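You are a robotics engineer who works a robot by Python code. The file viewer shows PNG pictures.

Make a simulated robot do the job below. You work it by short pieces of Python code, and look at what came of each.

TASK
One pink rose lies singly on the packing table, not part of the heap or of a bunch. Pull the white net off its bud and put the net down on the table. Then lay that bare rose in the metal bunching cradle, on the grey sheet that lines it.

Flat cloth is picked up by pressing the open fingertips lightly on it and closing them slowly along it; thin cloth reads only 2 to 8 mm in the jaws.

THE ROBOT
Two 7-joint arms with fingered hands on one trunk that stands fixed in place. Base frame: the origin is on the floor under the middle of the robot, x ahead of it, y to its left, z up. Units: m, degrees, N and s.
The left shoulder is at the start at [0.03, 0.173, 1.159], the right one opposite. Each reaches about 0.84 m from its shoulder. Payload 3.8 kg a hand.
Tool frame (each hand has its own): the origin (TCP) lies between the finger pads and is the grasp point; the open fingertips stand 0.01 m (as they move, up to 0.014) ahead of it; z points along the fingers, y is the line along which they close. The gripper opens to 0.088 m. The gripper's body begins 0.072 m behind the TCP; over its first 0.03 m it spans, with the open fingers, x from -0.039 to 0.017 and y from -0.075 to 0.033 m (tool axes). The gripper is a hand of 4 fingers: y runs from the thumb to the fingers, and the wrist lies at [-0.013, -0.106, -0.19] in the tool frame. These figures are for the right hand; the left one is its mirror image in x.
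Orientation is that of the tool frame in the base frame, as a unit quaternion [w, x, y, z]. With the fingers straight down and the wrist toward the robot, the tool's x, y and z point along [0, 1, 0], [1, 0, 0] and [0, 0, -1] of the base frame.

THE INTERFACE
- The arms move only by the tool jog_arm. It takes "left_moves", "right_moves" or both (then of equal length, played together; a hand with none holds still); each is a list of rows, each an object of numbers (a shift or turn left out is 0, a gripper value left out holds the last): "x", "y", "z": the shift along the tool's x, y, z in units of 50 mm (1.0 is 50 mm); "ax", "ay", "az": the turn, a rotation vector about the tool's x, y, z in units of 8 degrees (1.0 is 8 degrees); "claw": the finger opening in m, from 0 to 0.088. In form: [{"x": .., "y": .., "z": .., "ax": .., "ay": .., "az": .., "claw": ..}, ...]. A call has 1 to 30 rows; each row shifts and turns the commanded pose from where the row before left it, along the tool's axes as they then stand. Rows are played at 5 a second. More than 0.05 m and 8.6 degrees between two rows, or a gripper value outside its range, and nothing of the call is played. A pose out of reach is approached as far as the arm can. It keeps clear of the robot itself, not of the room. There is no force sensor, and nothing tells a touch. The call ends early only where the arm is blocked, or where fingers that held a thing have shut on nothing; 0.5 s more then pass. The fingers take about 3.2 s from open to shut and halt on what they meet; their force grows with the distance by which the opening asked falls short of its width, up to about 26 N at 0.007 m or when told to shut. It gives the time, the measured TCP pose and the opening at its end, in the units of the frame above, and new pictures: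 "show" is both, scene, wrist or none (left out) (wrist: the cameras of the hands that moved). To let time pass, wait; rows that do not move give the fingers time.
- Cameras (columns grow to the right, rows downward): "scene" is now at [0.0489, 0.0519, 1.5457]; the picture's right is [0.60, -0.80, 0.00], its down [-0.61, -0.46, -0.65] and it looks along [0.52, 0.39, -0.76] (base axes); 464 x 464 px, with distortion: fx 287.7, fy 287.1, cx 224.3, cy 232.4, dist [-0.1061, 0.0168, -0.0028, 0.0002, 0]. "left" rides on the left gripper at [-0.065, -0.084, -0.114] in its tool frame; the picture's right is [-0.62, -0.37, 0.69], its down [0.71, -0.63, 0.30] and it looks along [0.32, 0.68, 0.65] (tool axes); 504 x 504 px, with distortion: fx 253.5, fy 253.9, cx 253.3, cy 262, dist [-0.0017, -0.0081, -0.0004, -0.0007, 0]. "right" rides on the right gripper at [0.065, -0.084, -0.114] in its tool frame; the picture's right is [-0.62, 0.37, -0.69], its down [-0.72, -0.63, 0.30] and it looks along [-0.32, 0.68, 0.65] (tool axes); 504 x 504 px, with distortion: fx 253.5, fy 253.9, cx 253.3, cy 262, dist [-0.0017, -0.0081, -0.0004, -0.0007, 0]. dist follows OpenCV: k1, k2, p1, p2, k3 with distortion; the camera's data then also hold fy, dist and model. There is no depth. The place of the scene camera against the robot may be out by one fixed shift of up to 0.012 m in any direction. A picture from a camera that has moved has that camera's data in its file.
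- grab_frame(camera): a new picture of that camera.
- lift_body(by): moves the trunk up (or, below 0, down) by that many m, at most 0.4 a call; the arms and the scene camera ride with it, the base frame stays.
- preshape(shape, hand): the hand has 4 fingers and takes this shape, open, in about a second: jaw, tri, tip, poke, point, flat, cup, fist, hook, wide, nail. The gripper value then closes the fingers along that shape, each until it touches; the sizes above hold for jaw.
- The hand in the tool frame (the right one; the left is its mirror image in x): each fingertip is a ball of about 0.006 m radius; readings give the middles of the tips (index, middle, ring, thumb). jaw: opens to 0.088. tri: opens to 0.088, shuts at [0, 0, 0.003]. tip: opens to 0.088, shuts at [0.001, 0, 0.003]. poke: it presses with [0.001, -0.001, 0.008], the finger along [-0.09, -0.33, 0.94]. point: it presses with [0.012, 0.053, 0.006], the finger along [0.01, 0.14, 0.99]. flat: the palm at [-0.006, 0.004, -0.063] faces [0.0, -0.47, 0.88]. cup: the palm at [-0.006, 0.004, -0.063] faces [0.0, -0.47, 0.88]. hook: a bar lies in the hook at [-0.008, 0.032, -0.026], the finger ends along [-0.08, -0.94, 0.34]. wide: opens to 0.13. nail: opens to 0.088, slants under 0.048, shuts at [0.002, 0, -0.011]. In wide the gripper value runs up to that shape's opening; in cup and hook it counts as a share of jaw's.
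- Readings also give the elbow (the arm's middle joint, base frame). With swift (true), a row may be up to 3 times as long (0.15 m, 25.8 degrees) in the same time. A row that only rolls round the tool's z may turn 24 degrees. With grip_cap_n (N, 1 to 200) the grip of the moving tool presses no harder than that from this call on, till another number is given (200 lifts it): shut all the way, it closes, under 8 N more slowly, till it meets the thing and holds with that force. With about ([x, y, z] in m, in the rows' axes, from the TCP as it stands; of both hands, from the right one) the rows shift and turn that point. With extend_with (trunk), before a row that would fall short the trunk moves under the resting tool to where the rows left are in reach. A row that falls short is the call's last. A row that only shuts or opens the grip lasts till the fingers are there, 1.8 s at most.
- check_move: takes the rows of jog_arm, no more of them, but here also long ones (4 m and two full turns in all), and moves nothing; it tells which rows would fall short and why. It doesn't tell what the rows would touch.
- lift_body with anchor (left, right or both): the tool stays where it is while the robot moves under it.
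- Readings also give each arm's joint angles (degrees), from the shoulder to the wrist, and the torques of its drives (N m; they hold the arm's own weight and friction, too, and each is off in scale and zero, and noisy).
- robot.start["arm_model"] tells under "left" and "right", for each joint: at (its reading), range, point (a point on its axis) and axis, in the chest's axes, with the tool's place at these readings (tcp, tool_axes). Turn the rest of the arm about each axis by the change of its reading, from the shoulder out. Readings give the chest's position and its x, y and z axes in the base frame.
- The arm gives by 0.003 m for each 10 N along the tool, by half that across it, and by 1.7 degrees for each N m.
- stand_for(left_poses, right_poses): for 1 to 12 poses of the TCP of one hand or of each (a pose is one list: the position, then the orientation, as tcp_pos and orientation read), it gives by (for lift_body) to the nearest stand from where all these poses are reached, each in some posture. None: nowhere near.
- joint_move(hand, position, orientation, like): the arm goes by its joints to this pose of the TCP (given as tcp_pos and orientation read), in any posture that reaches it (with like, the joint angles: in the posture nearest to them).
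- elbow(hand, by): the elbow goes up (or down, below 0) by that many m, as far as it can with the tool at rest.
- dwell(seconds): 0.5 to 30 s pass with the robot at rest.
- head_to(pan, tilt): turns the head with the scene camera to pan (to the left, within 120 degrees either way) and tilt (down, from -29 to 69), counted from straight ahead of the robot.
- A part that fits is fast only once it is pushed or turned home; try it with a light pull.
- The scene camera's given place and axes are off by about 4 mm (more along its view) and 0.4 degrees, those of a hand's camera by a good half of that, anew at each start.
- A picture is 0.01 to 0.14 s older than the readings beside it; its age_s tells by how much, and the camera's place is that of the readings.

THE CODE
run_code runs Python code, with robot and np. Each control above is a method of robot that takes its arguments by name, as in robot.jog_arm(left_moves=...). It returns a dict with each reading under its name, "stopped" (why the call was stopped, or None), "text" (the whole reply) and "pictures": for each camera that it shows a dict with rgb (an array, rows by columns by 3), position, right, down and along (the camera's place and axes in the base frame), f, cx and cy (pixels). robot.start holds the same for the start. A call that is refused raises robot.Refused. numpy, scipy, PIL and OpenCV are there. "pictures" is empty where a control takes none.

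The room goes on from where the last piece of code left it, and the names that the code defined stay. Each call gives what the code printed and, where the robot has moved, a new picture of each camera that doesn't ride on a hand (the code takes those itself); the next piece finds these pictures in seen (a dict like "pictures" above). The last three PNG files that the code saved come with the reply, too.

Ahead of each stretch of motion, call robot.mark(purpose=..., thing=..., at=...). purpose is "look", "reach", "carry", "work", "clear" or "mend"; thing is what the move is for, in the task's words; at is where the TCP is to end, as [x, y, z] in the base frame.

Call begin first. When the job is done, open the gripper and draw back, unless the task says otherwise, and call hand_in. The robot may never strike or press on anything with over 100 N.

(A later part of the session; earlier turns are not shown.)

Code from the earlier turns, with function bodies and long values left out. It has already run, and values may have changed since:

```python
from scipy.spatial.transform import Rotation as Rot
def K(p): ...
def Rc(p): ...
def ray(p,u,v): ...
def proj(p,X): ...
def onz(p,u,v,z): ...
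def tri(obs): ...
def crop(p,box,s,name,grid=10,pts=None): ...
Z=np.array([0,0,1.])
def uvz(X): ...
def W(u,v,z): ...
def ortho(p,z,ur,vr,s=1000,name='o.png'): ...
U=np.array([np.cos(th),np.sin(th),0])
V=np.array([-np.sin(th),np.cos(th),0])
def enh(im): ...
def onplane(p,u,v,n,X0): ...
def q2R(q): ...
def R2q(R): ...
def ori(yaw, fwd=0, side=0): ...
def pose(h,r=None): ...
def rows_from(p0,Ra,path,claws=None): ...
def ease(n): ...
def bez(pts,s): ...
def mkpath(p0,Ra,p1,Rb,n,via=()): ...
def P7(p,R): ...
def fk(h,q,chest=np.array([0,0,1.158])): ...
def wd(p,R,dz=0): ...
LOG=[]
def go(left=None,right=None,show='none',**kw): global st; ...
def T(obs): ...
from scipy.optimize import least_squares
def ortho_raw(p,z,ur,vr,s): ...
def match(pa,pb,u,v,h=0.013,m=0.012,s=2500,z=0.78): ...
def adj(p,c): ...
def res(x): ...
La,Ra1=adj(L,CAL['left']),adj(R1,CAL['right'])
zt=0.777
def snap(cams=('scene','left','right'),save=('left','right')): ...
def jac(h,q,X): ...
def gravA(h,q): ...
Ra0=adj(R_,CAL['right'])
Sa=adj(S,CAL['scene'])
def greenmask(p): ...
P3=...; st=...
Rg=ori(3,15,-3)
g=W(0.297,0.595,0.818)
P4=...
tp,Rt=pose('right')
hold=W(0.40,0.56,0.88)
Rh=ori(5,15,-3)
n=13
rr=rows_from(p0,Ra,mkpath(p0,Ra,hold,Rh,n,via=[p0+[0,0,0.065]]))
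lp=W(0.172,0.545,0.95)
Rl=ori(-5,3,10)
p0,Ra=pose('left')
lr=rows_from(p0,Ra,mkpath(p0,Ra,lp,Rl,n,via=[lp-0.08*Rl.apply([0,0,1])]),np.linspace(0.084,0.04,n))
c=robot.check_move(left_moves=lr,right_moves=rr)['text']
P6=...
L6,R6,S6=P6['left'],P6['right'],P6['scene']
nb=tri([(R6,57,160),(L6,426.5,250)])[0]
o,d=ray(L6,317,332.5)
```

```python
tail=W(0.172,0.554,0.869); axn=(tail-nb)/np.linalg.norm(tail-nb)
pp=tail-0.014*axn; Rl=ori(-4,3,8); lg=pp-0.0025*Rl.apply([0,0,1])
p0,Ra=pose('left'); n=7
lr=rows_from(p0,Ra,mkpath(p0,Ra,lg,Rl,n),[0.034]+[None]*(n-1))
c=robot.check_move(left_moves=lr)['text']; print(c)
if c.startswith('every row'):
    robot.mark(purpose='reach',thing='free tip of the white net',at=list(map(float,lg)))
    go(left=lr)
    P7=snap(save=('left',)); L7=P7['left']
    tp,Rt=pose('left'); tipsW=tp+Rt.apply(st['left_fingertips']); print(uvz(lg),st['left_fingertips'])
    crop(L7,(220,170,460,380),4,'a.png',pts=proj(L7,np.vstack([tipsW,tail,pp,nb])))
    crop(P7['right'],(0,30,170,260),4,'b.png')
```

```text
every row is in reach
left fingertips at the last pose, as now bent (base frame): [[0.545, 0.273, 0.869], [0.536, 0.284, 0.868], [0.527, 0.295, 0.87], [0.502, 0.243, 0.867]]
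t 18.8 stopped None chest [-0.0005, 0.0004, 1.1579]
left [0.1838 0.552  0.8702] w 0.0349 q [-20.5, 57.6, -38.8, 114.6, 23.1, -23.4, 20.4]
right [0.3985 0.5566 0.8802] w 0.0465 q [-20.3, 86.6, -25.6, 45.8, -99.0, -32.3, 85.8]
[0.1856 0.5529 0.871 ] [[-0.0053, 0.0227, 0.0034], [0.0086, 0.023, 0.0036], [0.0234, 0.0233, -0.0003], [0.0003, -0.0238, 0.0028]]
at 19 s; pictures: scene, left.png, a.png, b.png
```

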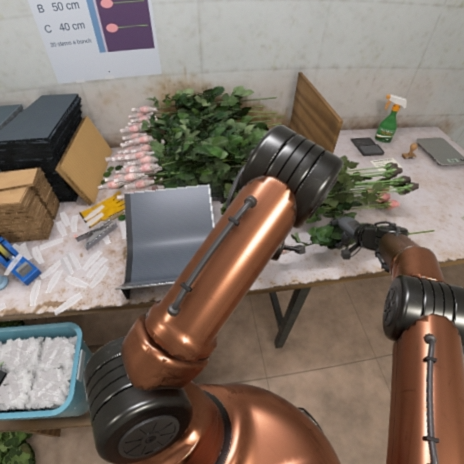

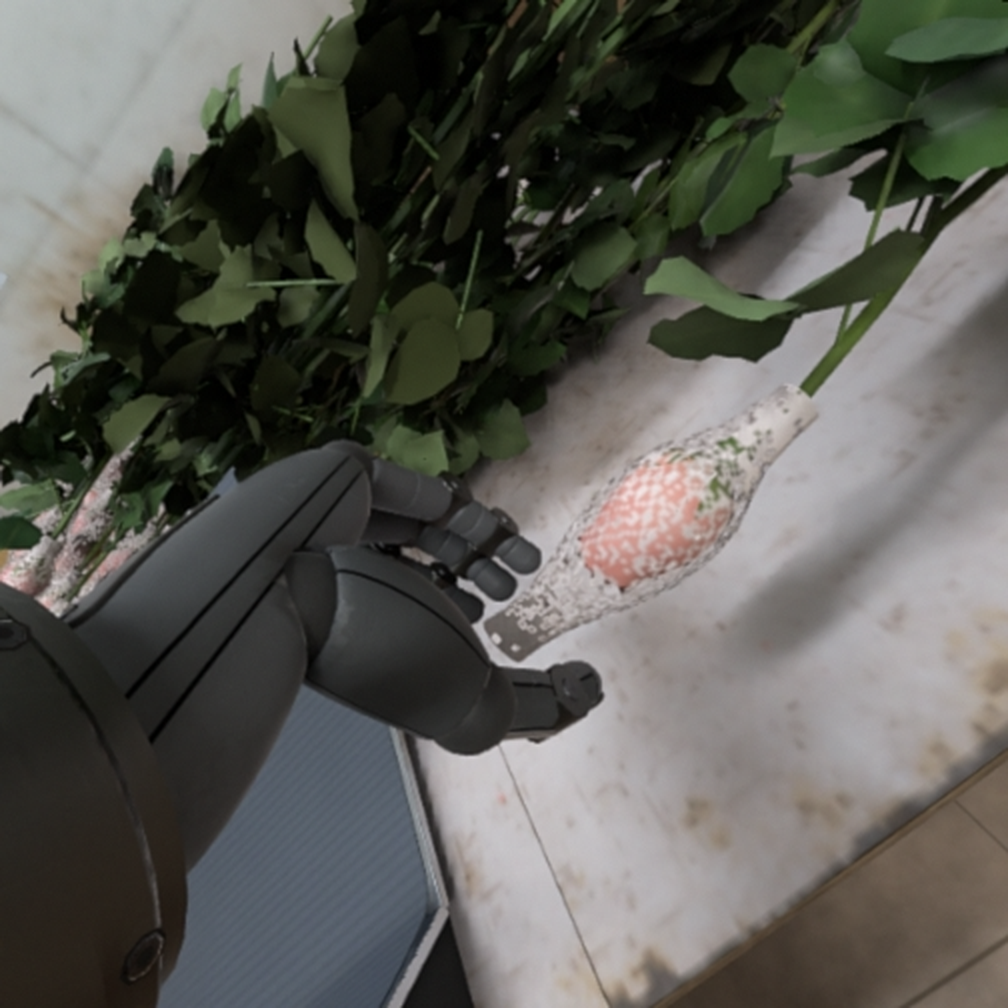

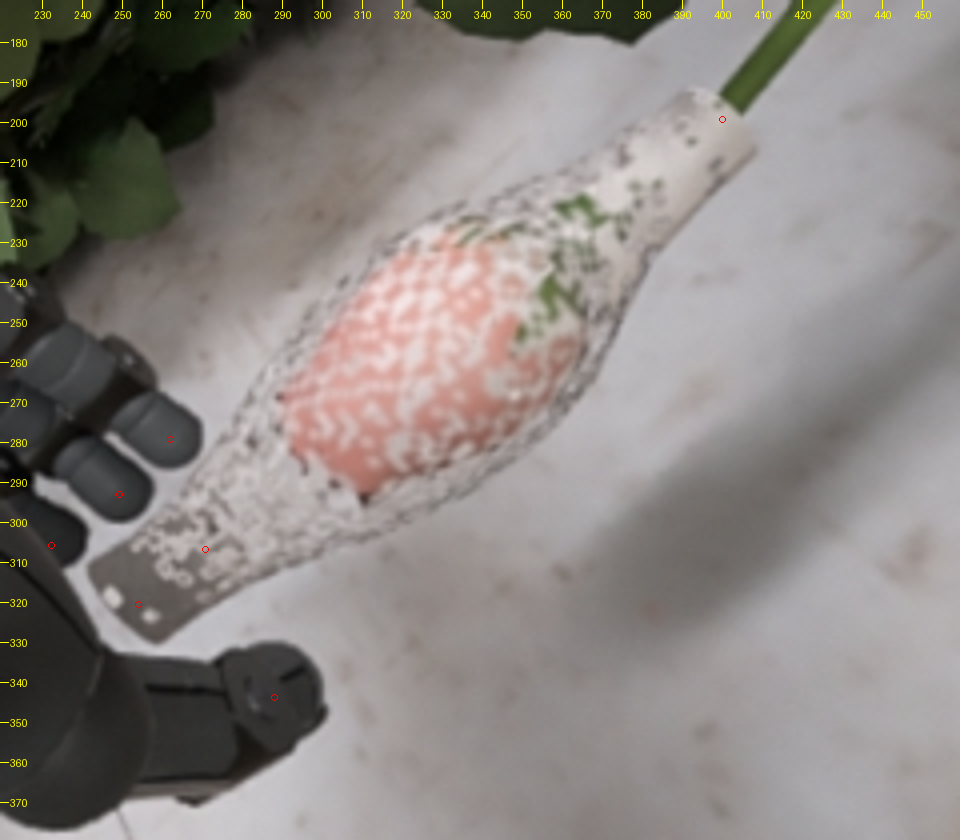

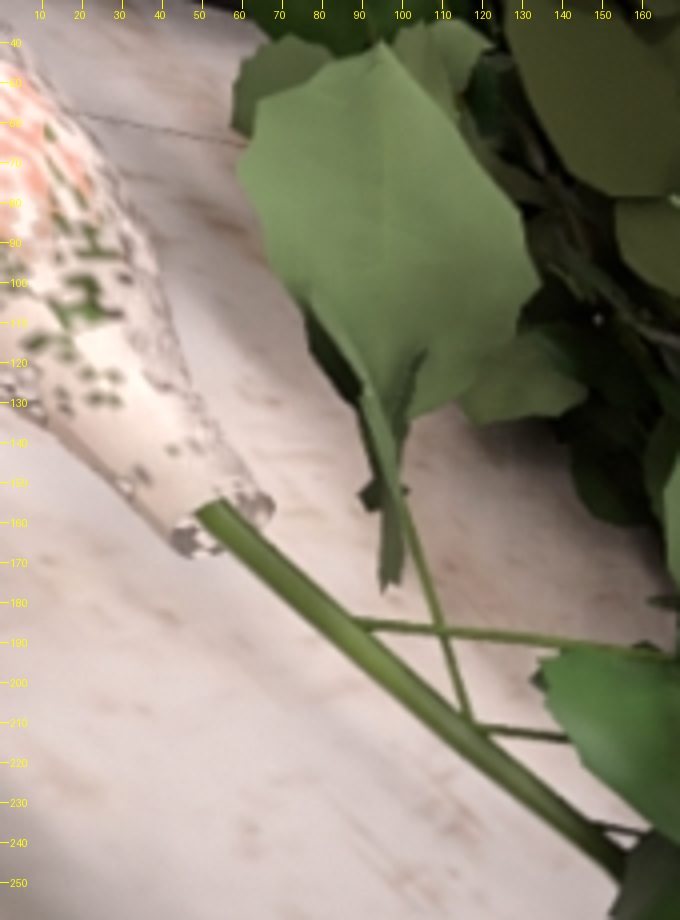

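```python
tail,e=tri([(L6,317,332.5),(L7,250,320.7)]); print(uvz(tail),e)
nb,e=tri([(L6,426.5,250),(L7,400.5,199.5),(R6,57,160)]); print(uvz(nb),e)
bt,e=tri([(L6,355,305.5),(L7,300,281.5)]); print(uvz(bt),e)
tp,Rt=pose('left'); axn=(tail-nb)/np.linalg.norm(tail-nb)
print('tool frame: tail',Rt.inv().apply(tail-tp),'bud tip',Rt.inv().apply(bt-tp),'axis',Rt.inv().apply(axn),uvz(axn))
```

```text
[0.1734 0.5499 0.877 ] [0.0001, 0.0001]
[0.2787 0.5466 0.8657] [0.0001, 0.0002, 0.0002]
[0.2103 0.5477 0.8734] [0.0001, 0.0001]
tool frame: tail [ 0.0093 -0.0024 -0.0083] bud tip [-0.0269 -0.0023  0.0002] axis [ 0.9704 -0.0313 -0.2396] [-0.9938  0.0313  0.107 ]
at 19 s; pictures: none, as the robot has not moved
```

```python
pp=tail-0.014*axn; Rl=ori(-2,3,0); lg=pp-0.0022*Rl.apply([0,0,1])
p0,Ra=pose('left'); n=3
lr=rows_from(p0,Ra,mkpath(p0,Ra,lg,Rl,n),[0.030,0.026,0.022])+[{'claw':0.0}]
robot.mark(purpose='reach',thing='free tip of the white net',at=list(map(float,lg)))
go(left=lr,grip_cap_n=10)
P8=snap(save=('left',)); L8=P8['left']
tp,Rt=pose('left'); tipsW=tp+Rt.apply(st['left_fingertips']); print(uvz(lg),st['left_fingertips'])
crop(L8,(220,170,460,380),4,'a.png',pts=proj(L8,np.vstack([tipsW,tail,pp,nb])))
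crop(P8['right'],(0,30,170,260),4,'b.png')
```

```text
t 21.3 stopped None chest [-0.0005, 0.0005, 1.1579]
left [0.1886 0.5505 0.8786] w 0.0149 q [-32.1, 65.1, -50.1, 111.3, 34.6, -11.8, 17.3]
right [0.3985 0.5568 0.8802] w 0.046 q [-20.3, 86.6, -25.7, 45.8, -99.0, -32.3, 85.8]
[0.1873 0.5493 0.8777] [[-0.0047, 0.0144, 0.0027], [0.0082, 0.0104, 0.0045], [0.0234, 0.008, -0.0002], [-0.0005, -0.0152, 0.0031]]
at 21 s; pictures: scene, left.png, a.png, b.png
```

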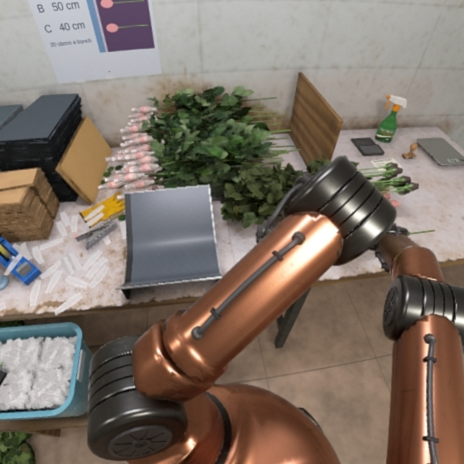

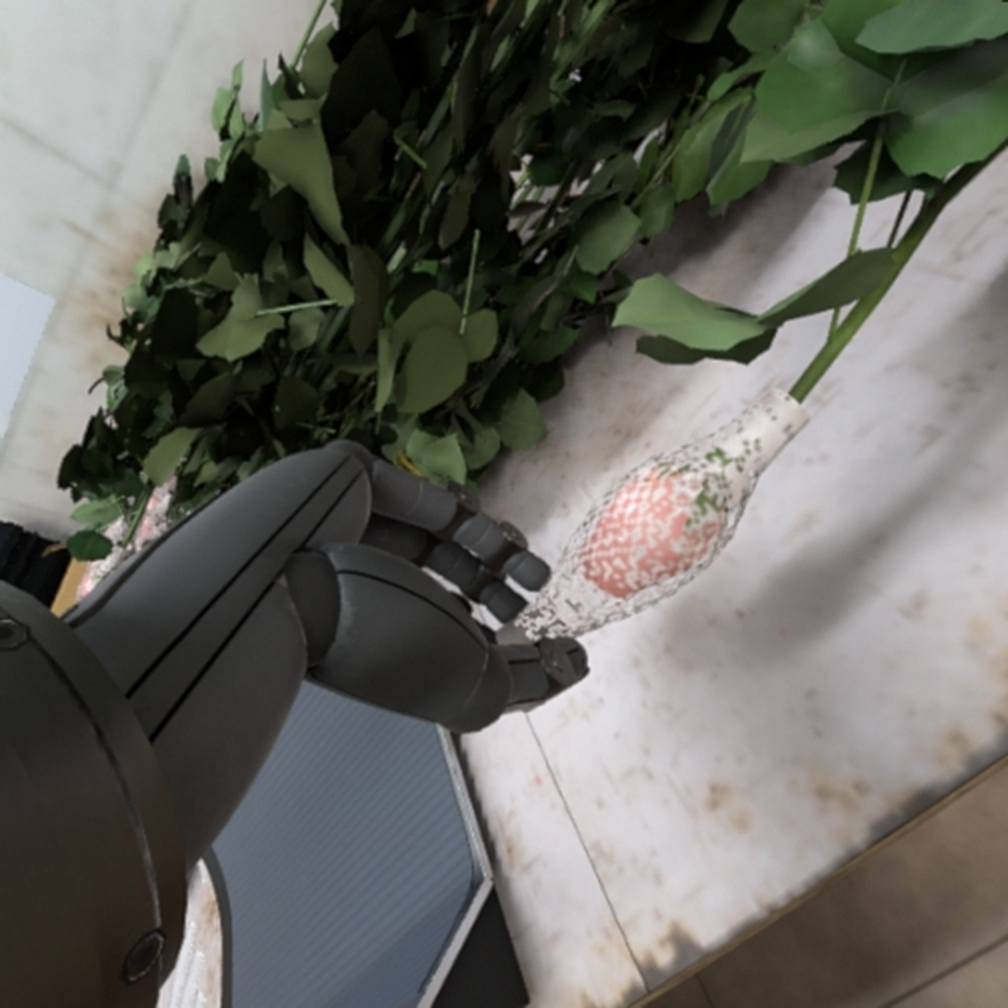

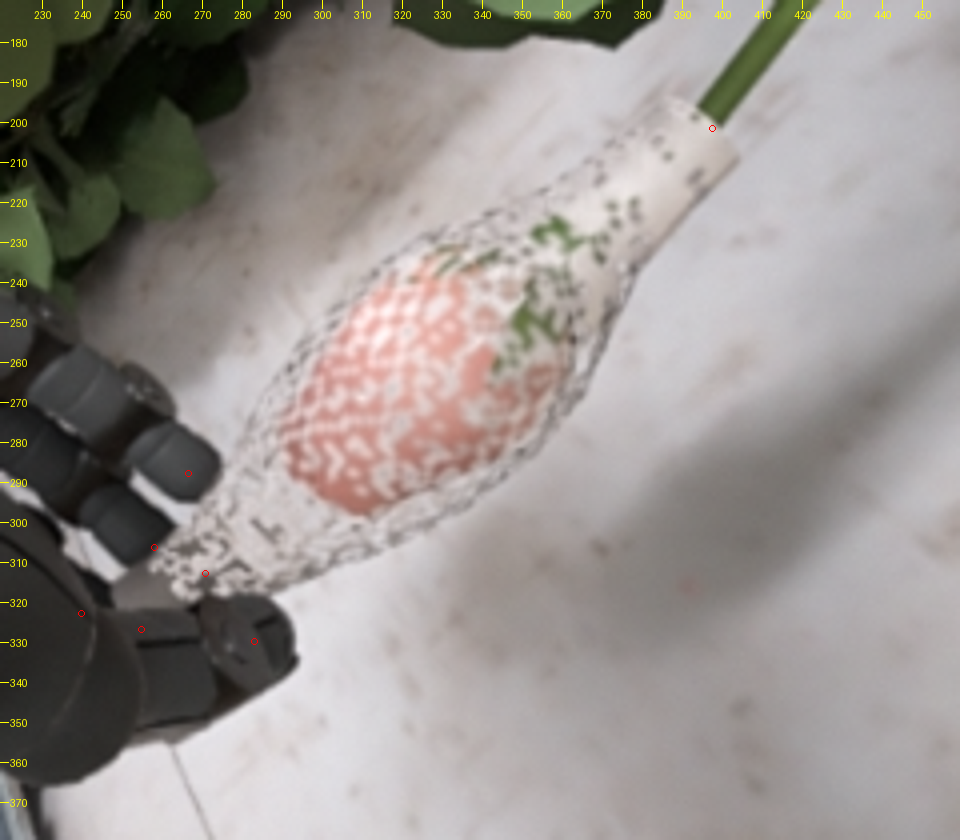

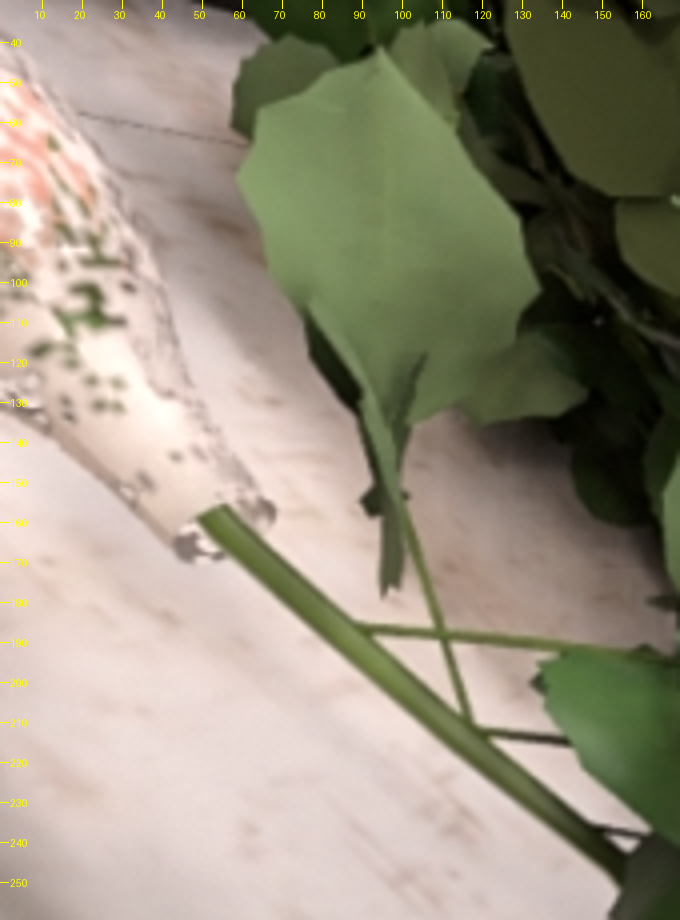

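```python
p0,Ra=pose('left'); pull0=p0.copy()
robot.mark(purpose='work',thing='white net, pulled off the bud',at=list(map(float,p0+0.095*axn)))
lr=rows_from(p0,Ra,[(p0+s*axn,Ra) for s in (0.003,0.008,0.014,0.021,0.028)])
go(left=lr)
P9=snap()
print(st['left_fingertips'],st['right_fingertips'],st['left_joint torques'],LOG[-2]['left_joint torques'])
```

```text
t 22.8 stopped None chest [-0.0006, 0.0005, 1.1579]
left [0.1602 0.5508 0.8807] w 0.0122 q [-28.6, 60.8, -48.0, 115.6, 30.6, -16.4, 16.8]
right [0.3985 0.5567 0.8802] w 0.046 q [-20.3, 86.6, -25.6, 45.8, -99.0, -32.3, 85.8]
[[-0.0054, 0.0083, 0.0007], [0.0092, 0.0048, 0.0006], [0.0229, 0.0063, 0.0003], [-0.001, -0.0018, -0.001]] [[0.0044, 0.0385, 0.0051], [-0.0101, 0.0245, 0.0038], [-0.0231, 0.0265, -0.0001], [-0.0004, -0.0246, 0.0021]] [-4.8, -11.6, -2.93, -3.15, 0.02, -0.37, 0.09] [-4.74, -12.73, -3.3, -3.33, -0.04, -0.49, 0.1]
at 23 s; pictures: scene, left.png, right.png
```

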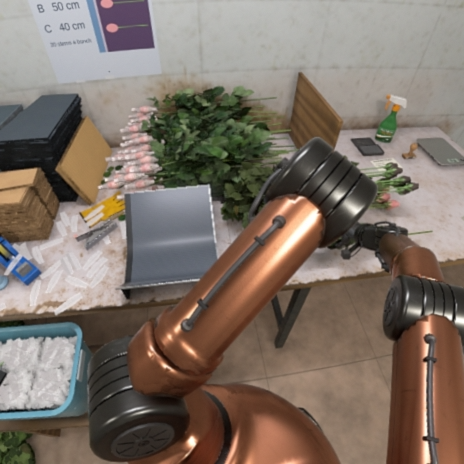

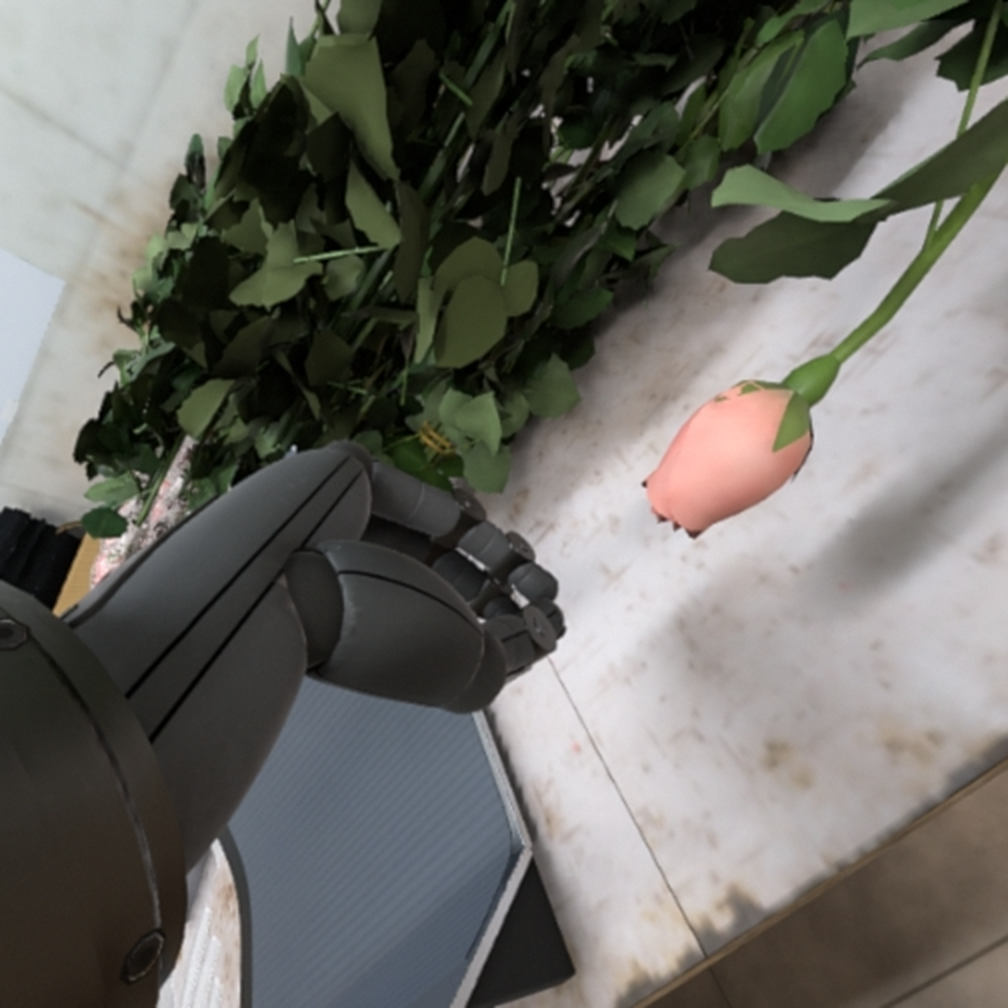

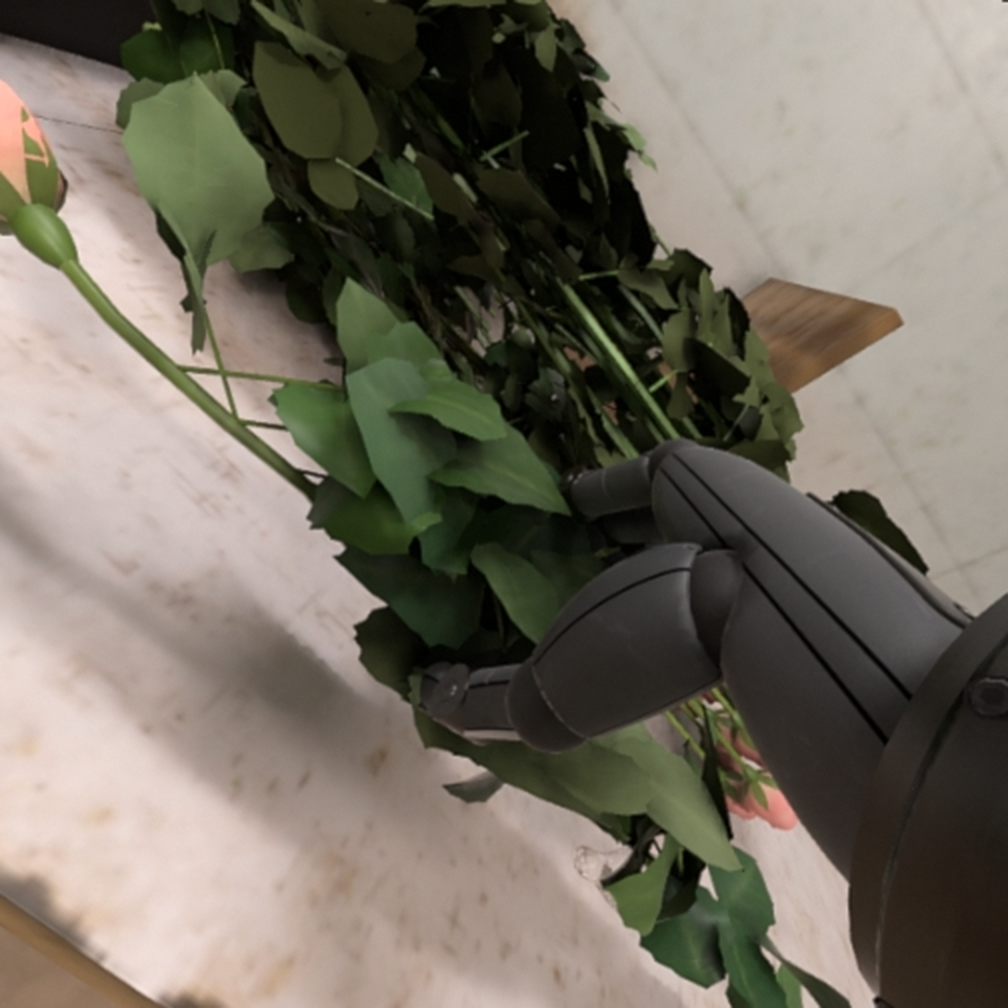

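```python
P10=snap(save=())
R10=P10['right']; S10=P10['scene']
crop(R10,(260,380,440,504),6,'a.png'); crop(S10,(330,170,464,290),8,'b.png'); crop(P8['scene'],(330,170,464,290),8,'c.png')
print(uvz(onz(R10,296,432,zt+0.015)))
```

```text
[0.5661 0.5932 0.792 ]
at 23 s; pictures: a.png, b.png, c.png
```

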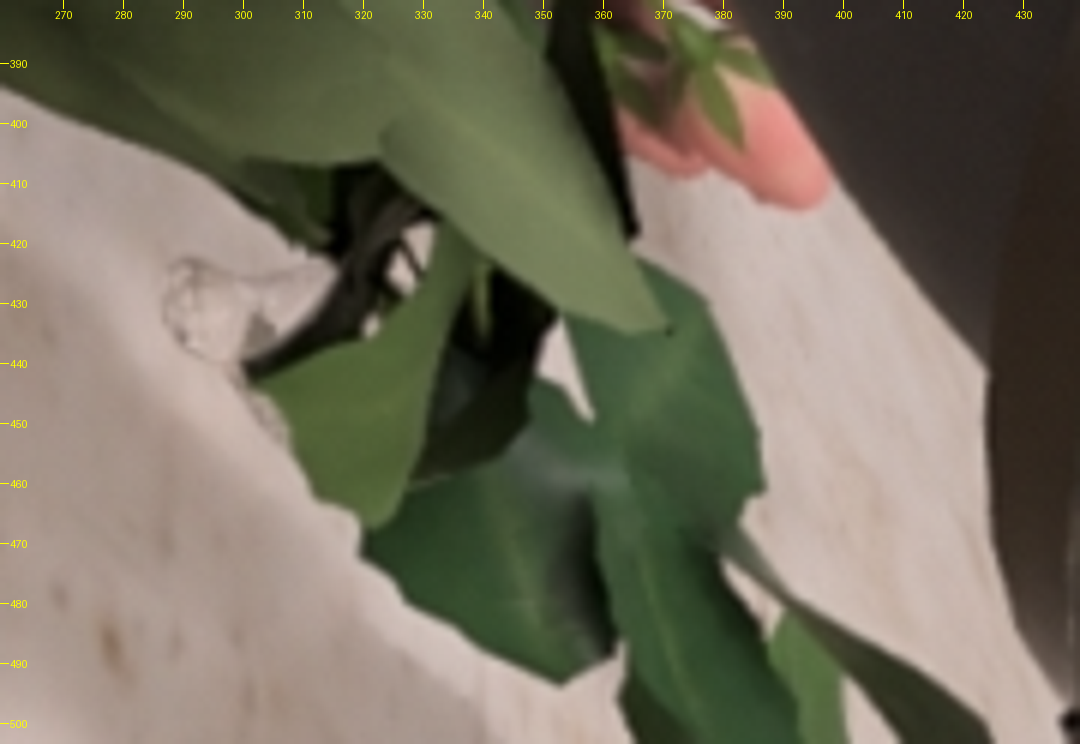

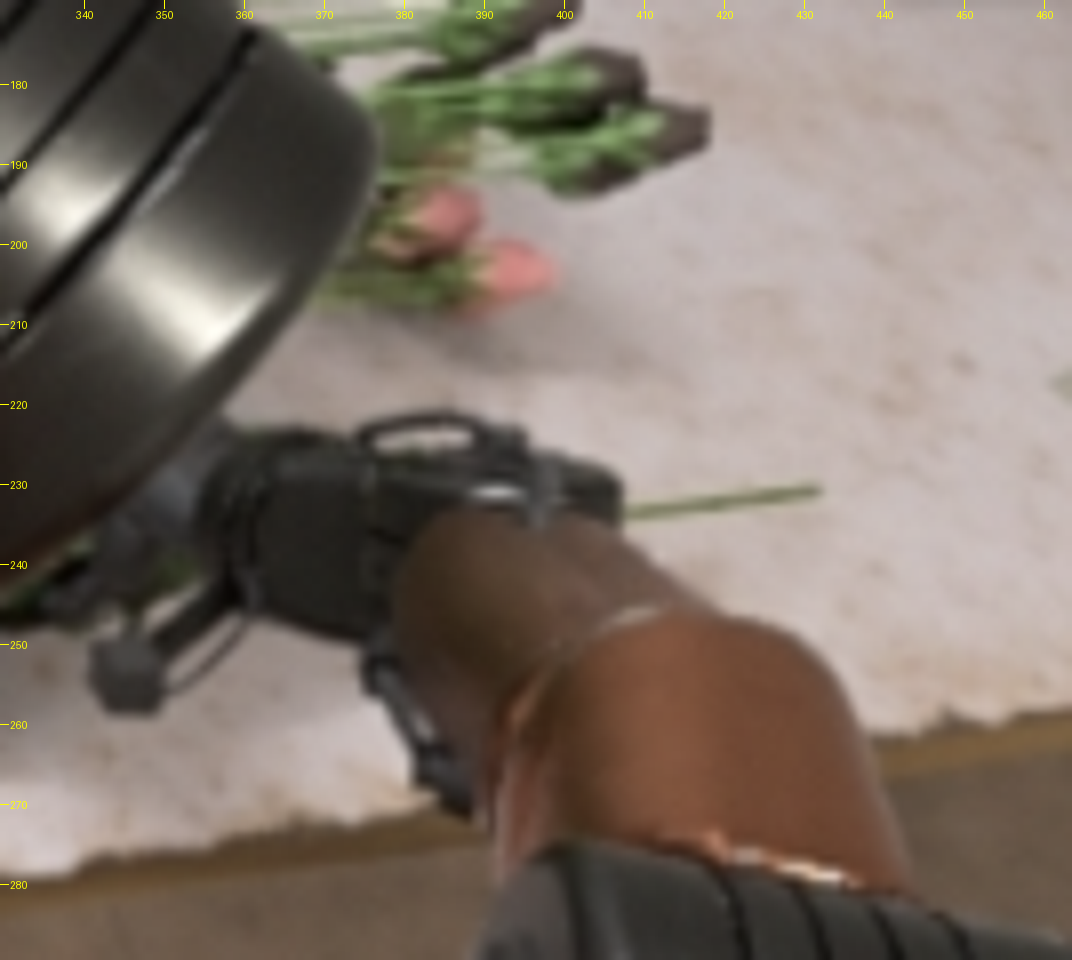

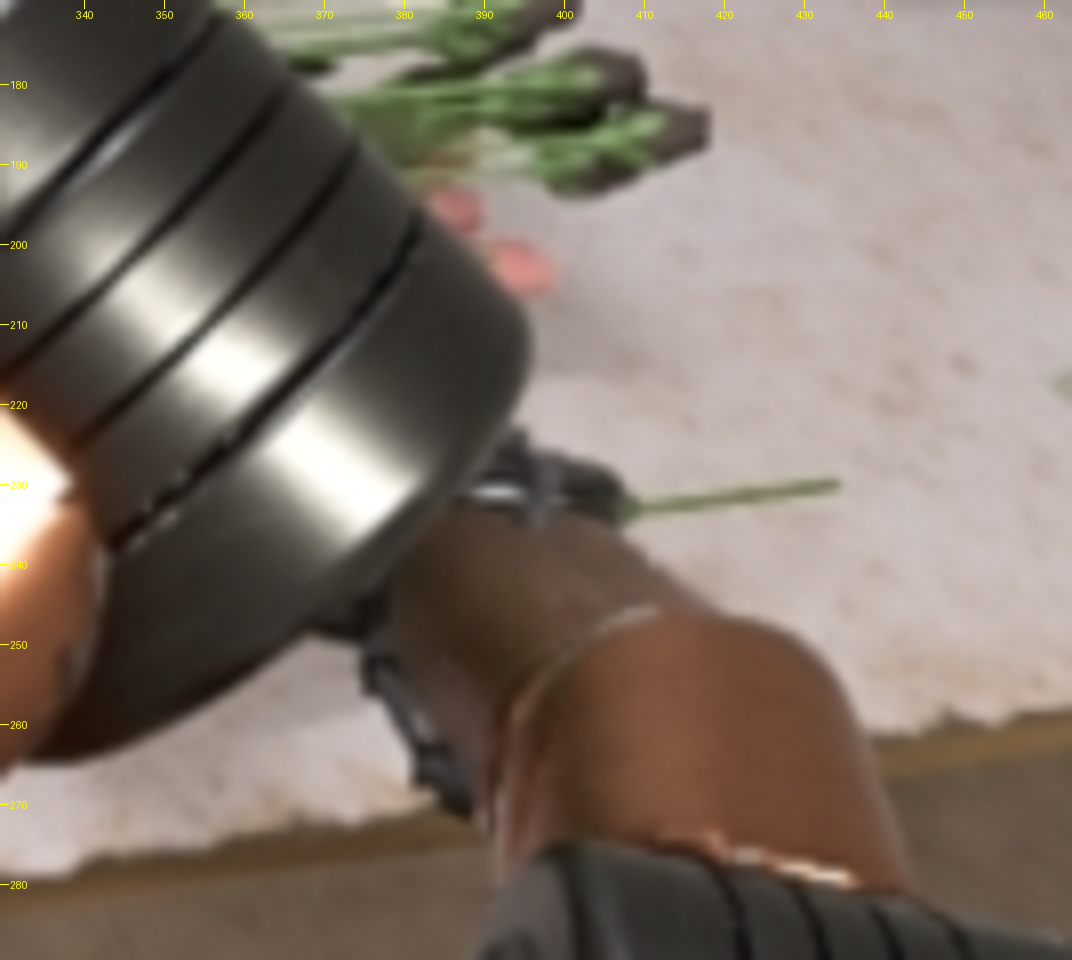

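```python
F=[((39.5,162),(66,50),(98,37.5)),((50,256),(71.5,199.5),(90,184)),((74,269),(104,224),(118.5,211)),((117,271),(177,210),(194,204)),((168,271.5),(241,219),(253,217)),((204,292),(278,257),(286,256.5)),((266,458),(326,470),(322,467)),((240,440),(313,450),(302,443)),((290,429),(383,435),(371,434)),((106,218),(153,146),(174,139))]
X4=[]
for a,b,c_ in F:
    X,e=tri([(P3['right'],*a),(P4['right'],*b)]); X4.append(X); print(uvz(X),e)
X4=np.array(X4); obs=np.array([f[2] for f in F]); c0=g.copy()
tail4=W(0.0714,0.5847,0.7976); nb4=W(0.1793,0.578,0.7984); bt4=tail4+(nb4-tail4)*0.037/0.108
end4,e=tri([(P4['left'],409.5,18.5),(P4['scene'],399.5,233)]); print('end4',uvz(end4),e)
print('end0',T([(Ra0,256.5,228.7),(La,408.3,19)]))
L10=P10['left']
def tf(x,X): return Rot.from_rotvec(x[3:]).apply(X-c0)+c0+x[:3]
def rs(x): return np.r_[(proj(R10,tf(x,X4))-obs).ravel(),proj(L10,tf(x,bt4))[0]-[335,255],2*(proj(S10,tf(x,end4))[0]-[432,230.7])]
s=least_squares(rs,np.r_[hold-g,0,0,0],loss='soft_l1'); xr=s.x; print(uvz(xr[:3]),uvz(np.degrees(xr[3:])),s.fun.round(1))
print('bud tip',uvz(tf(xr,bt4)),'nb',uvz(tf(xr,nb4)),'end',uvz(tf(xr,end4)))
print('calyx base',T([(R10,34,132),(L10,418,180)]))
print('near kink',T([(L6,273,438),(L7,223,453),(L10,265,424),(L8,246,439)]))
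crop(L10,(200,350,310,504),6,'a.png')
```

```text
[0.1608 0.5918 0.8481] [0.0009, 0.0009]
[0.1969 0.5816 0.8005] [0.0007, 0.0007]
[0.2119 0.5895 0.7952] [0.0, 0.0]
[0.2357 0.5749 0.846 ] [0.0009, 0.0009]
[0.2566 0.5919 0.8576] [0.0006, 0.0006]
[0.2861 0.6053 0.8536] [0.0003, 0.0003]
[0.4534 0.5847 0.7739] [0.0, 0.0]
[0.3928 0.5665 0.8039] [0.0001, 0.0001]
[0.4035 0.5746 0.8449] [0.0003, 0.0003]
[0.2046 0.6009 0.8434] [0.0008, 0.0008]
end4 [0.7026 0.6101 0.7856] [0.0003, 0.0003]
end0 (array([0.7048, 0.6127, 0.7852]), [0.0004, 0.0004])
[ 0.1013 -0.0344  0.0625] [1.6624 4.1925 0.3236] [ 0.3  0.6  0.1  0.6 -0.8 -1.   0.3  0.5  0.9  0.3 -1.1 -1.2 -9.5 -1.9
  0.8  1.3  0.6  0.7 -0.2 -0.2 -2.8  1.3  0.2 -0.8]
bud tip [0.2088 0.5473 0.8739] nb [0.2796 0.5434 0.8691] end [0.8004 0.5793 0.819 ]
calyx base (array([0.2646, 0.5459, 0.8682]), [0.0003, 0.0003])
near kink (array([0.0481, 0.5382, 0.7859]), [0.0007, 0.0006, 0.0009, 0.0007])
at 23 s; pictures: a.png
```

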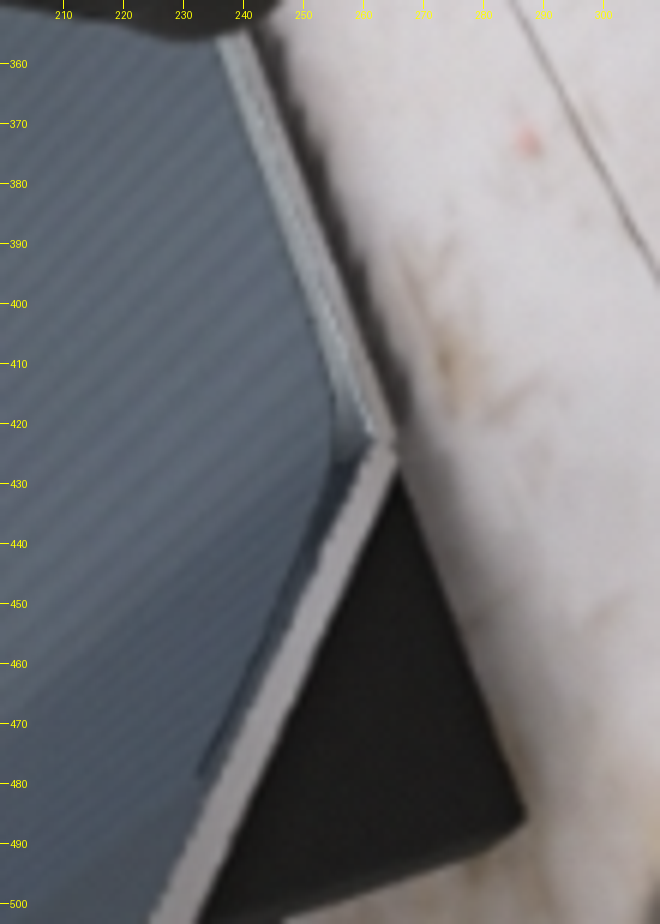

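```python
o,d1=ray(L10,263.5,425);_,d2=ray(L10,228,503); nrm=np.cross(d1,d2)
a=onplane(L10,263.5,425,U,W(0.048,0,0)); b=onplane(L10,228,503,U,W(0.048,0,0)); print(uvz(a),uvz(b))
wn=np.cross(b-a,U); rim=onplane(Sa,222,276.5,wn,a); print('rim',uvz(rim),uvz(onplane(Sa,115.5,288,wn,a)))
print('sheet left end',uvz(onz(Sa,132.3,255,0.791)),uvz(onz(Sa,131.5,270,0.791)),'right',uvz(onz(Sa,215.5,255,0.791)))
tp,Rt=pose('right')
Rrose=Rot.from_rotvec(xr[3:]); cen=tf(xr,c0)   # rose reference point (at rest on the table: z 0.818)
Rdes=Rot.from_rotvec(np.radians(-3.0*U+0.8*V-0.5*Z))
D=Rdes*Rrose.inv(); cen_des=W(-0.017,0.598,0.818+0.0155)
pl=cen_des+D.apply(tp-cen); Rp=D*Rt
def placed(X): return cen_des+Rdes.apply(X-c0)
print('tcp',uvz(pl),'z',uvz(Rp.apply([0,0,1])),wd(pl,Rp))
print('bud tip',uvz(placed(bt4)),'end',uvz(placed(end4)))
for nm,t in (('cam',[0.065,-0.084,-0.114]),('body',[0,-0.075,-0.072]),('flange',[-0.013,-0.102,-0.116]),('wrist',[-0.013,-0.106,-0.19]),('thumb',[0,-0.065,0])): print(nm,uvz(pl+Rp.apply(t)))
print('net from lowered shoulders',np.linalg.norm(W(0.575,0.593,0.792)-[0.03,0.173,0.994]),np.linalg.norm(W(0.575,0.593,0.792)-[0.03,-0.173,0.994]))
n=16
over=pl+[0,0,0.022]
lpark=W(-0.27,0.47,1.10); Rlp=ori(-10,5,5)
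p0,Ra=pose('left')
lpath=mkpath(p0,Ra,lpark,Rlp,n,via=[p0-0.10*U+0.17*Z])
lr=rows_from(p0,Ra,lpath,np.linspace(0.02,0.088,n))
rpath=mkpath(tp,Rt,over,Rp,n,via=[tp-0.12*U+0.03*Z+0.03*V,over+0.05*Z+0.03*U])
k=3
rr=[{} for _ in range(k)]+rows_from(tp,Rt,rpath); lr=lr+[{} for _ in range(k)]
bt_tool=Rt.inv().apply(tf(xr,bt4)-tp); end_tool=Rt.inv().apply(tf(xr,end4)-tp)
for i in range(n+k):
    lpp=lpath[min(i,n-1)][0]; rp,rR=rpath[i-k] if i>=k else (tp,Rt)
    print(i,uvz(lpp),uvz(rp+rR.apply(bt_tool)),uvz(rp+rR.apply(end_tool)),round(wd(rp,rR),3))
print(max(np.hypot(np.hypot(r.get('x',0),r.get('y',0)),r.get('z',0)) for r in lr+rr))
print(robot.check_move(left_moves=lr,right_moves=rr)['text'])
```

```text
[0.048  0.5365 0.7886] [0.048  0.4911 0.8478]
rim [0.0466 0.4779 0.865 ] [-0.245   0.4823  0.8592]
sheet left end [-0.2258  0.6413  0.791 ] [-0.2247  0.5829  0.791 ] right [0.0419 0.6055 0.791 ]
tcp [-0.0169  0.5941  0.8335] z [-0.0123  0.1712 -0.9852] 0.596973195459861
bud tip [-0.206   0.5861  0.8167] end [0.3882 0.6077 0.7948]
cam [-0.0739  0.487   0.9313]
body [-0.0103  0.5081  0.8916]
flange [0.0053 0.475  0.9303]
wrist [0.0065 0.4584 1.0025]
thumb [-0.012   0.5302  0.8223]
net from lowered shoulders 0.8366296048677794 0.8418769612049474
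0 [0.1544 0.5508 0.8902] [0.2088 0.5473 0.8739] [0.8004 0.5793 0.819 ] 0.599
1 [0.1455 0.5505 0.9034] [0.2088 0.5473 0.8739] [0.8004 0.5793 0.819 ] 0.599
2 [0.1328 0.5497 0.9199] [0.2088 0.5473 0.8739] [0.8004 0.5793 0.819 ] 0.599
3 [0.116  0.5481 0.9388] [0.1983 0.5499 0.876 ] [0.79   0.5815 0.8221] 0.595
4 [0.0946 0.5456 0.9592] [0.1822 0.5533 0.8788] [0.774  0.5845 0.8262] 0.59
5 [0.0685 0.5419 0.9802] [0.1598 0.5574 0.8819] [0.7518 0.588  0.831 ] 0.584
6 [0.0377 0.5369 1.0009] [0.1308 0.5619 0.8849] [0.723  0.5918 0.836 ] 0.576
7 [0.0027 0.5306 1.0205] [0.0956 0.5665 0.8872] [0.6881 0.5956 0.8406] 0.568
8 [-0.0357  0.5231  1.0383] [0.0553 0.5708 0.8884] [0.648  0.5991 0.8444] 0.562
9 [-0.0762  0.5148  1.054 ] [0.0118 0.5748 0.8882] [0.6047 0.6021 0.8469] 0.557
10 [-0.1172  0.5058  1.0672] [-0.0324  0.5781  0.8863] [0.5607 0.6045 0.8478] 0.556
11 [-0.157   0.4968  1.078 ] [-0.0747  0.5807  0.8826] [0.5186 0.6063 0.847 ] 0.558
12 [-0.1938  0.4883  1.0864] [-0.1125  0.5827  0.8774] [0.481  0.6075 0.8444] 0.563
13 [-0.2258  0.4807  1.0927] [-0.1441  0.5841  0.8708] [0.4496 0.6081 0.8405] 0.57
14 [-0.2516  0.4745  1.0971] [-0.1685  0.5851  0.8635] [0.4254 0.6084 0.8356] 0.576
15 [-0.27  0.47  1.1 ] [-0.1857  0.5856  0.856 ] [0.4083 0.6083 0.8301] 0.582
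16 [-0.27  0.47  1.1 ] [-0.1967  0.5859  0.849 ] [0.3974 0.6081 0.8249] 0.586
17 [-0.27  0.47  1.1 ] [-0.2029  0.586   0.8431] [0.3912 0.6079 0.8203] 0.59
18 [-0.27  0.47  1.1 ] [-0.206   0.5861  0.8387] [0.3882 0.6077 0.8168] 0.592
0.8882572106820761
every row is in reach
left fingertips at the last pose, as now bent (base frame): [[0.152, 0.523, 1.1], [0.14, 0.532, 1.099], [0.132, 0.543, 1.101], [0.138, 0.518, 1.101]]
right fingertips at the last pose, as now bent (base frame): [[0.428, 0.464, 0.857], [0.431, 0.445, 0.855], [0.442, 0.437, 0.86], [0.392, 0.413, 0.849]]
at 23 s; pictures: scene
```

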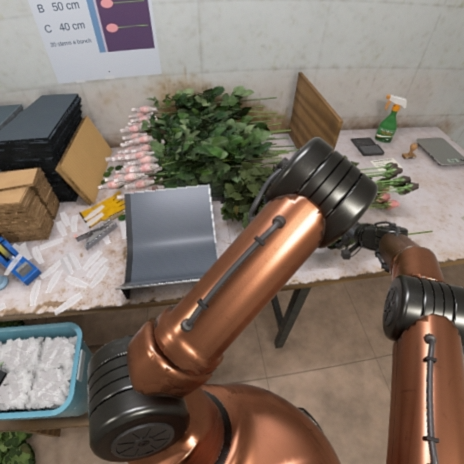

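```python
robot.mark(purpose='carry',thing='bare rose, to the grey sheet in the bunching cradle',at=list(map(float,pl)))
go(left=lr,right=rr)
P11=snap(save=('left','right','scene'))
print(st['right_fingertips'],uvz(over))
```

```text
t 28.1 stopped None chest [0.0012, 0.0006, 1.1601]
left [-0.2708  0.4692  1.102 ] w 0.0826 q [-43.3, 17.5, -142.6, 130.5, -104.7, -52.9, 67.8]
right [-0.0183  0.594   0.855 ] w 0.0458 q [-61.1, 96.7, -14.2, 50.5, -47.6, 6.1, 57.8]
[[0.0044, 0.0385, 0.0051], [-0.0082, 0.0249, 0.0043], [-0.0231, 0.0265, -0.0001], [-0.0007, -0.026, 0.0023]] [-0.0169  0.5941  0.8555]
at 28 s; pictures: scene, scene.png, left.png, right.png
```

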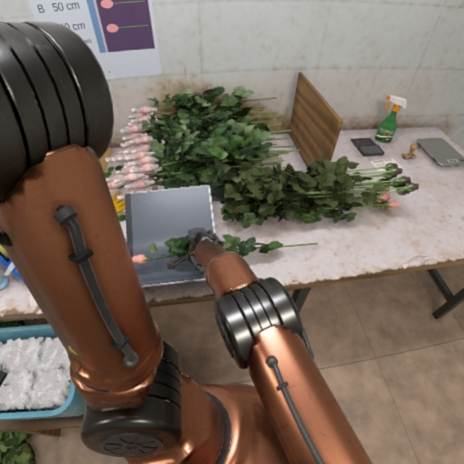

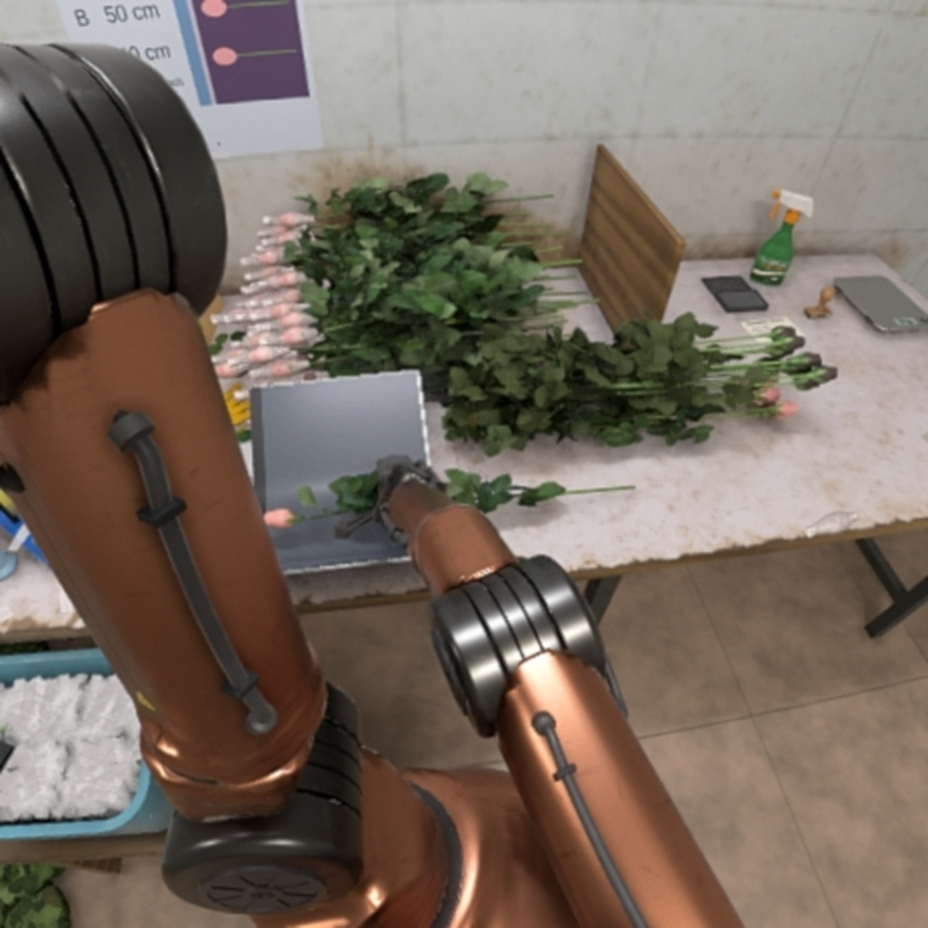

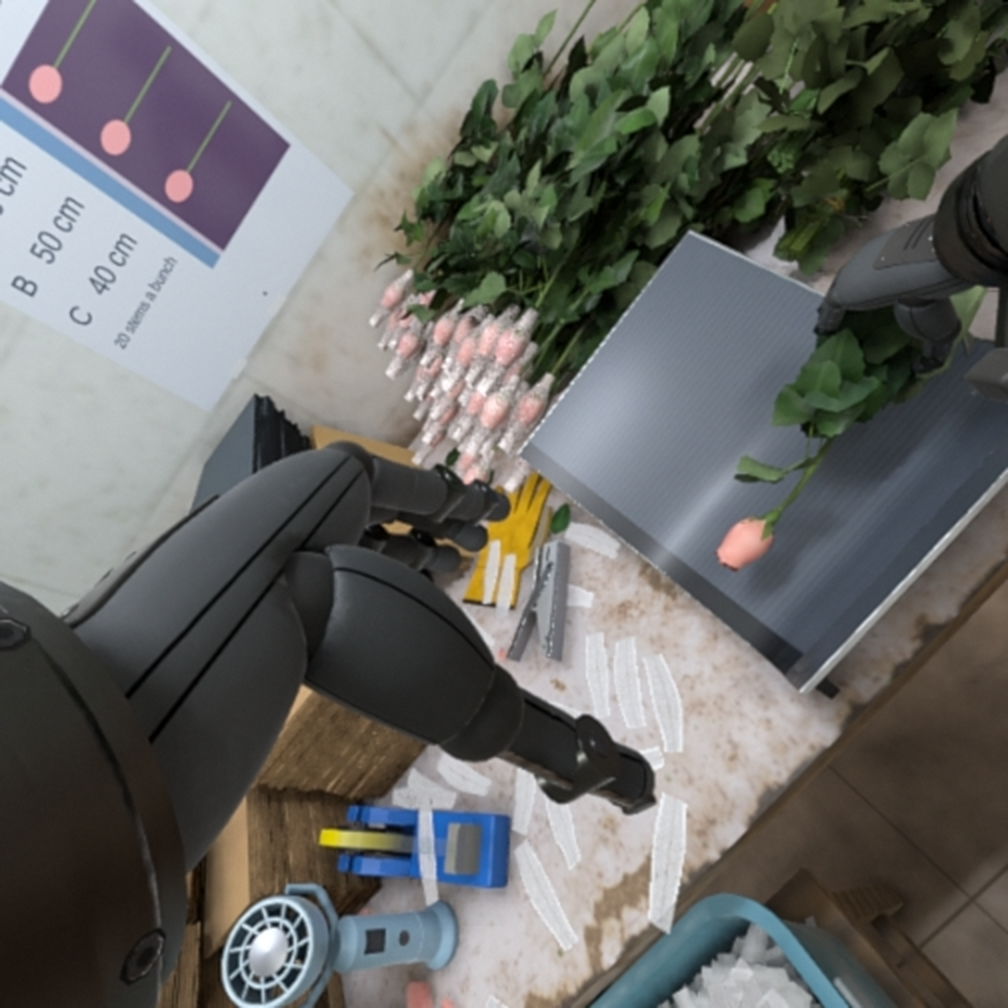

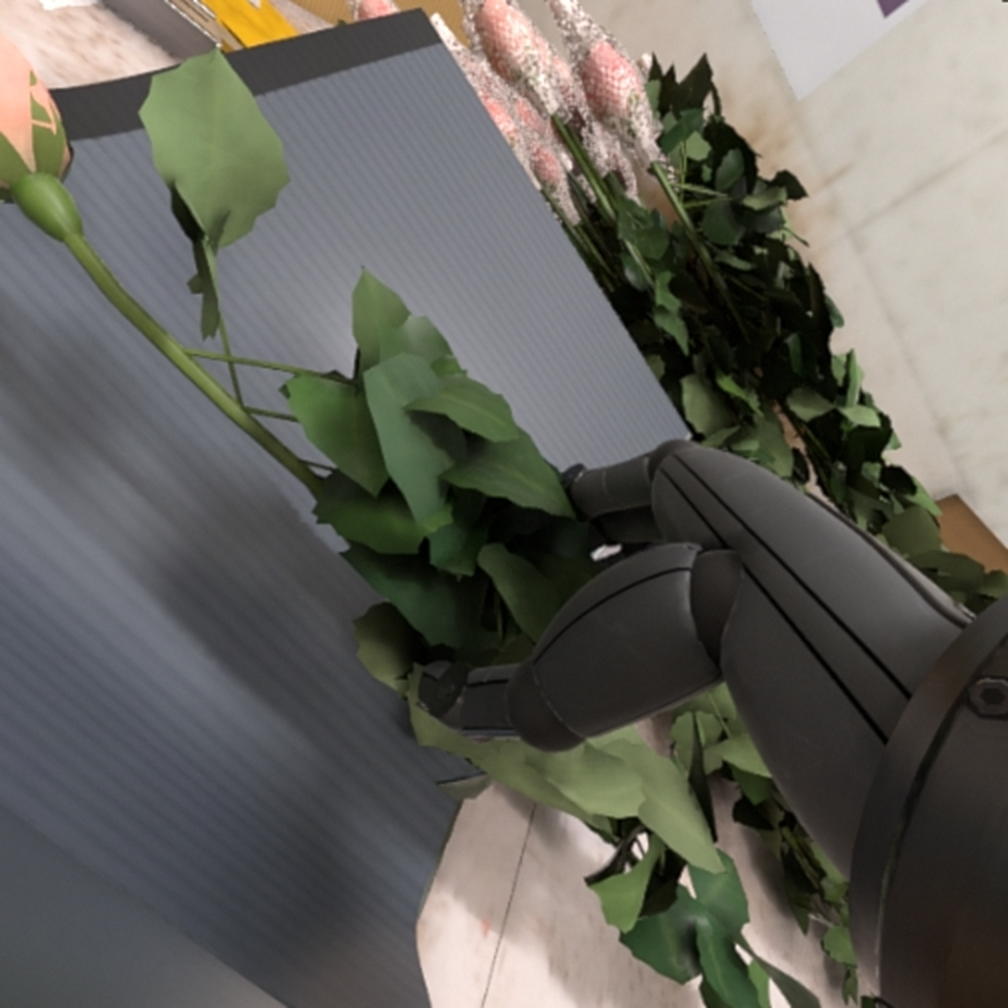

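```python
crop(P11['scene'],(385,240,445,280),14,'a.png'); crop(seen['scene'],(385,240,445,280),14,'b.png')
S11=P11['scene']
for px in [(403,266),(416,261),(430,258)]: print(uvz(onz(S11,*px,zt+0.018)))
for px in [(385,270),(435,264)]: print('edge',uvz(onz(S11,*px,zt)))
```

```text
[0.6327 0.4723 0.795 ]
[0.6886 0.4832 0.795 ]
[0.7458 0.4863 0.795 ]
edge [0.5781 0.4775 0.777 ]
edge [0.7674 0.4707 0.777 ]
at 28 s; pictures: a.png, b.png
```

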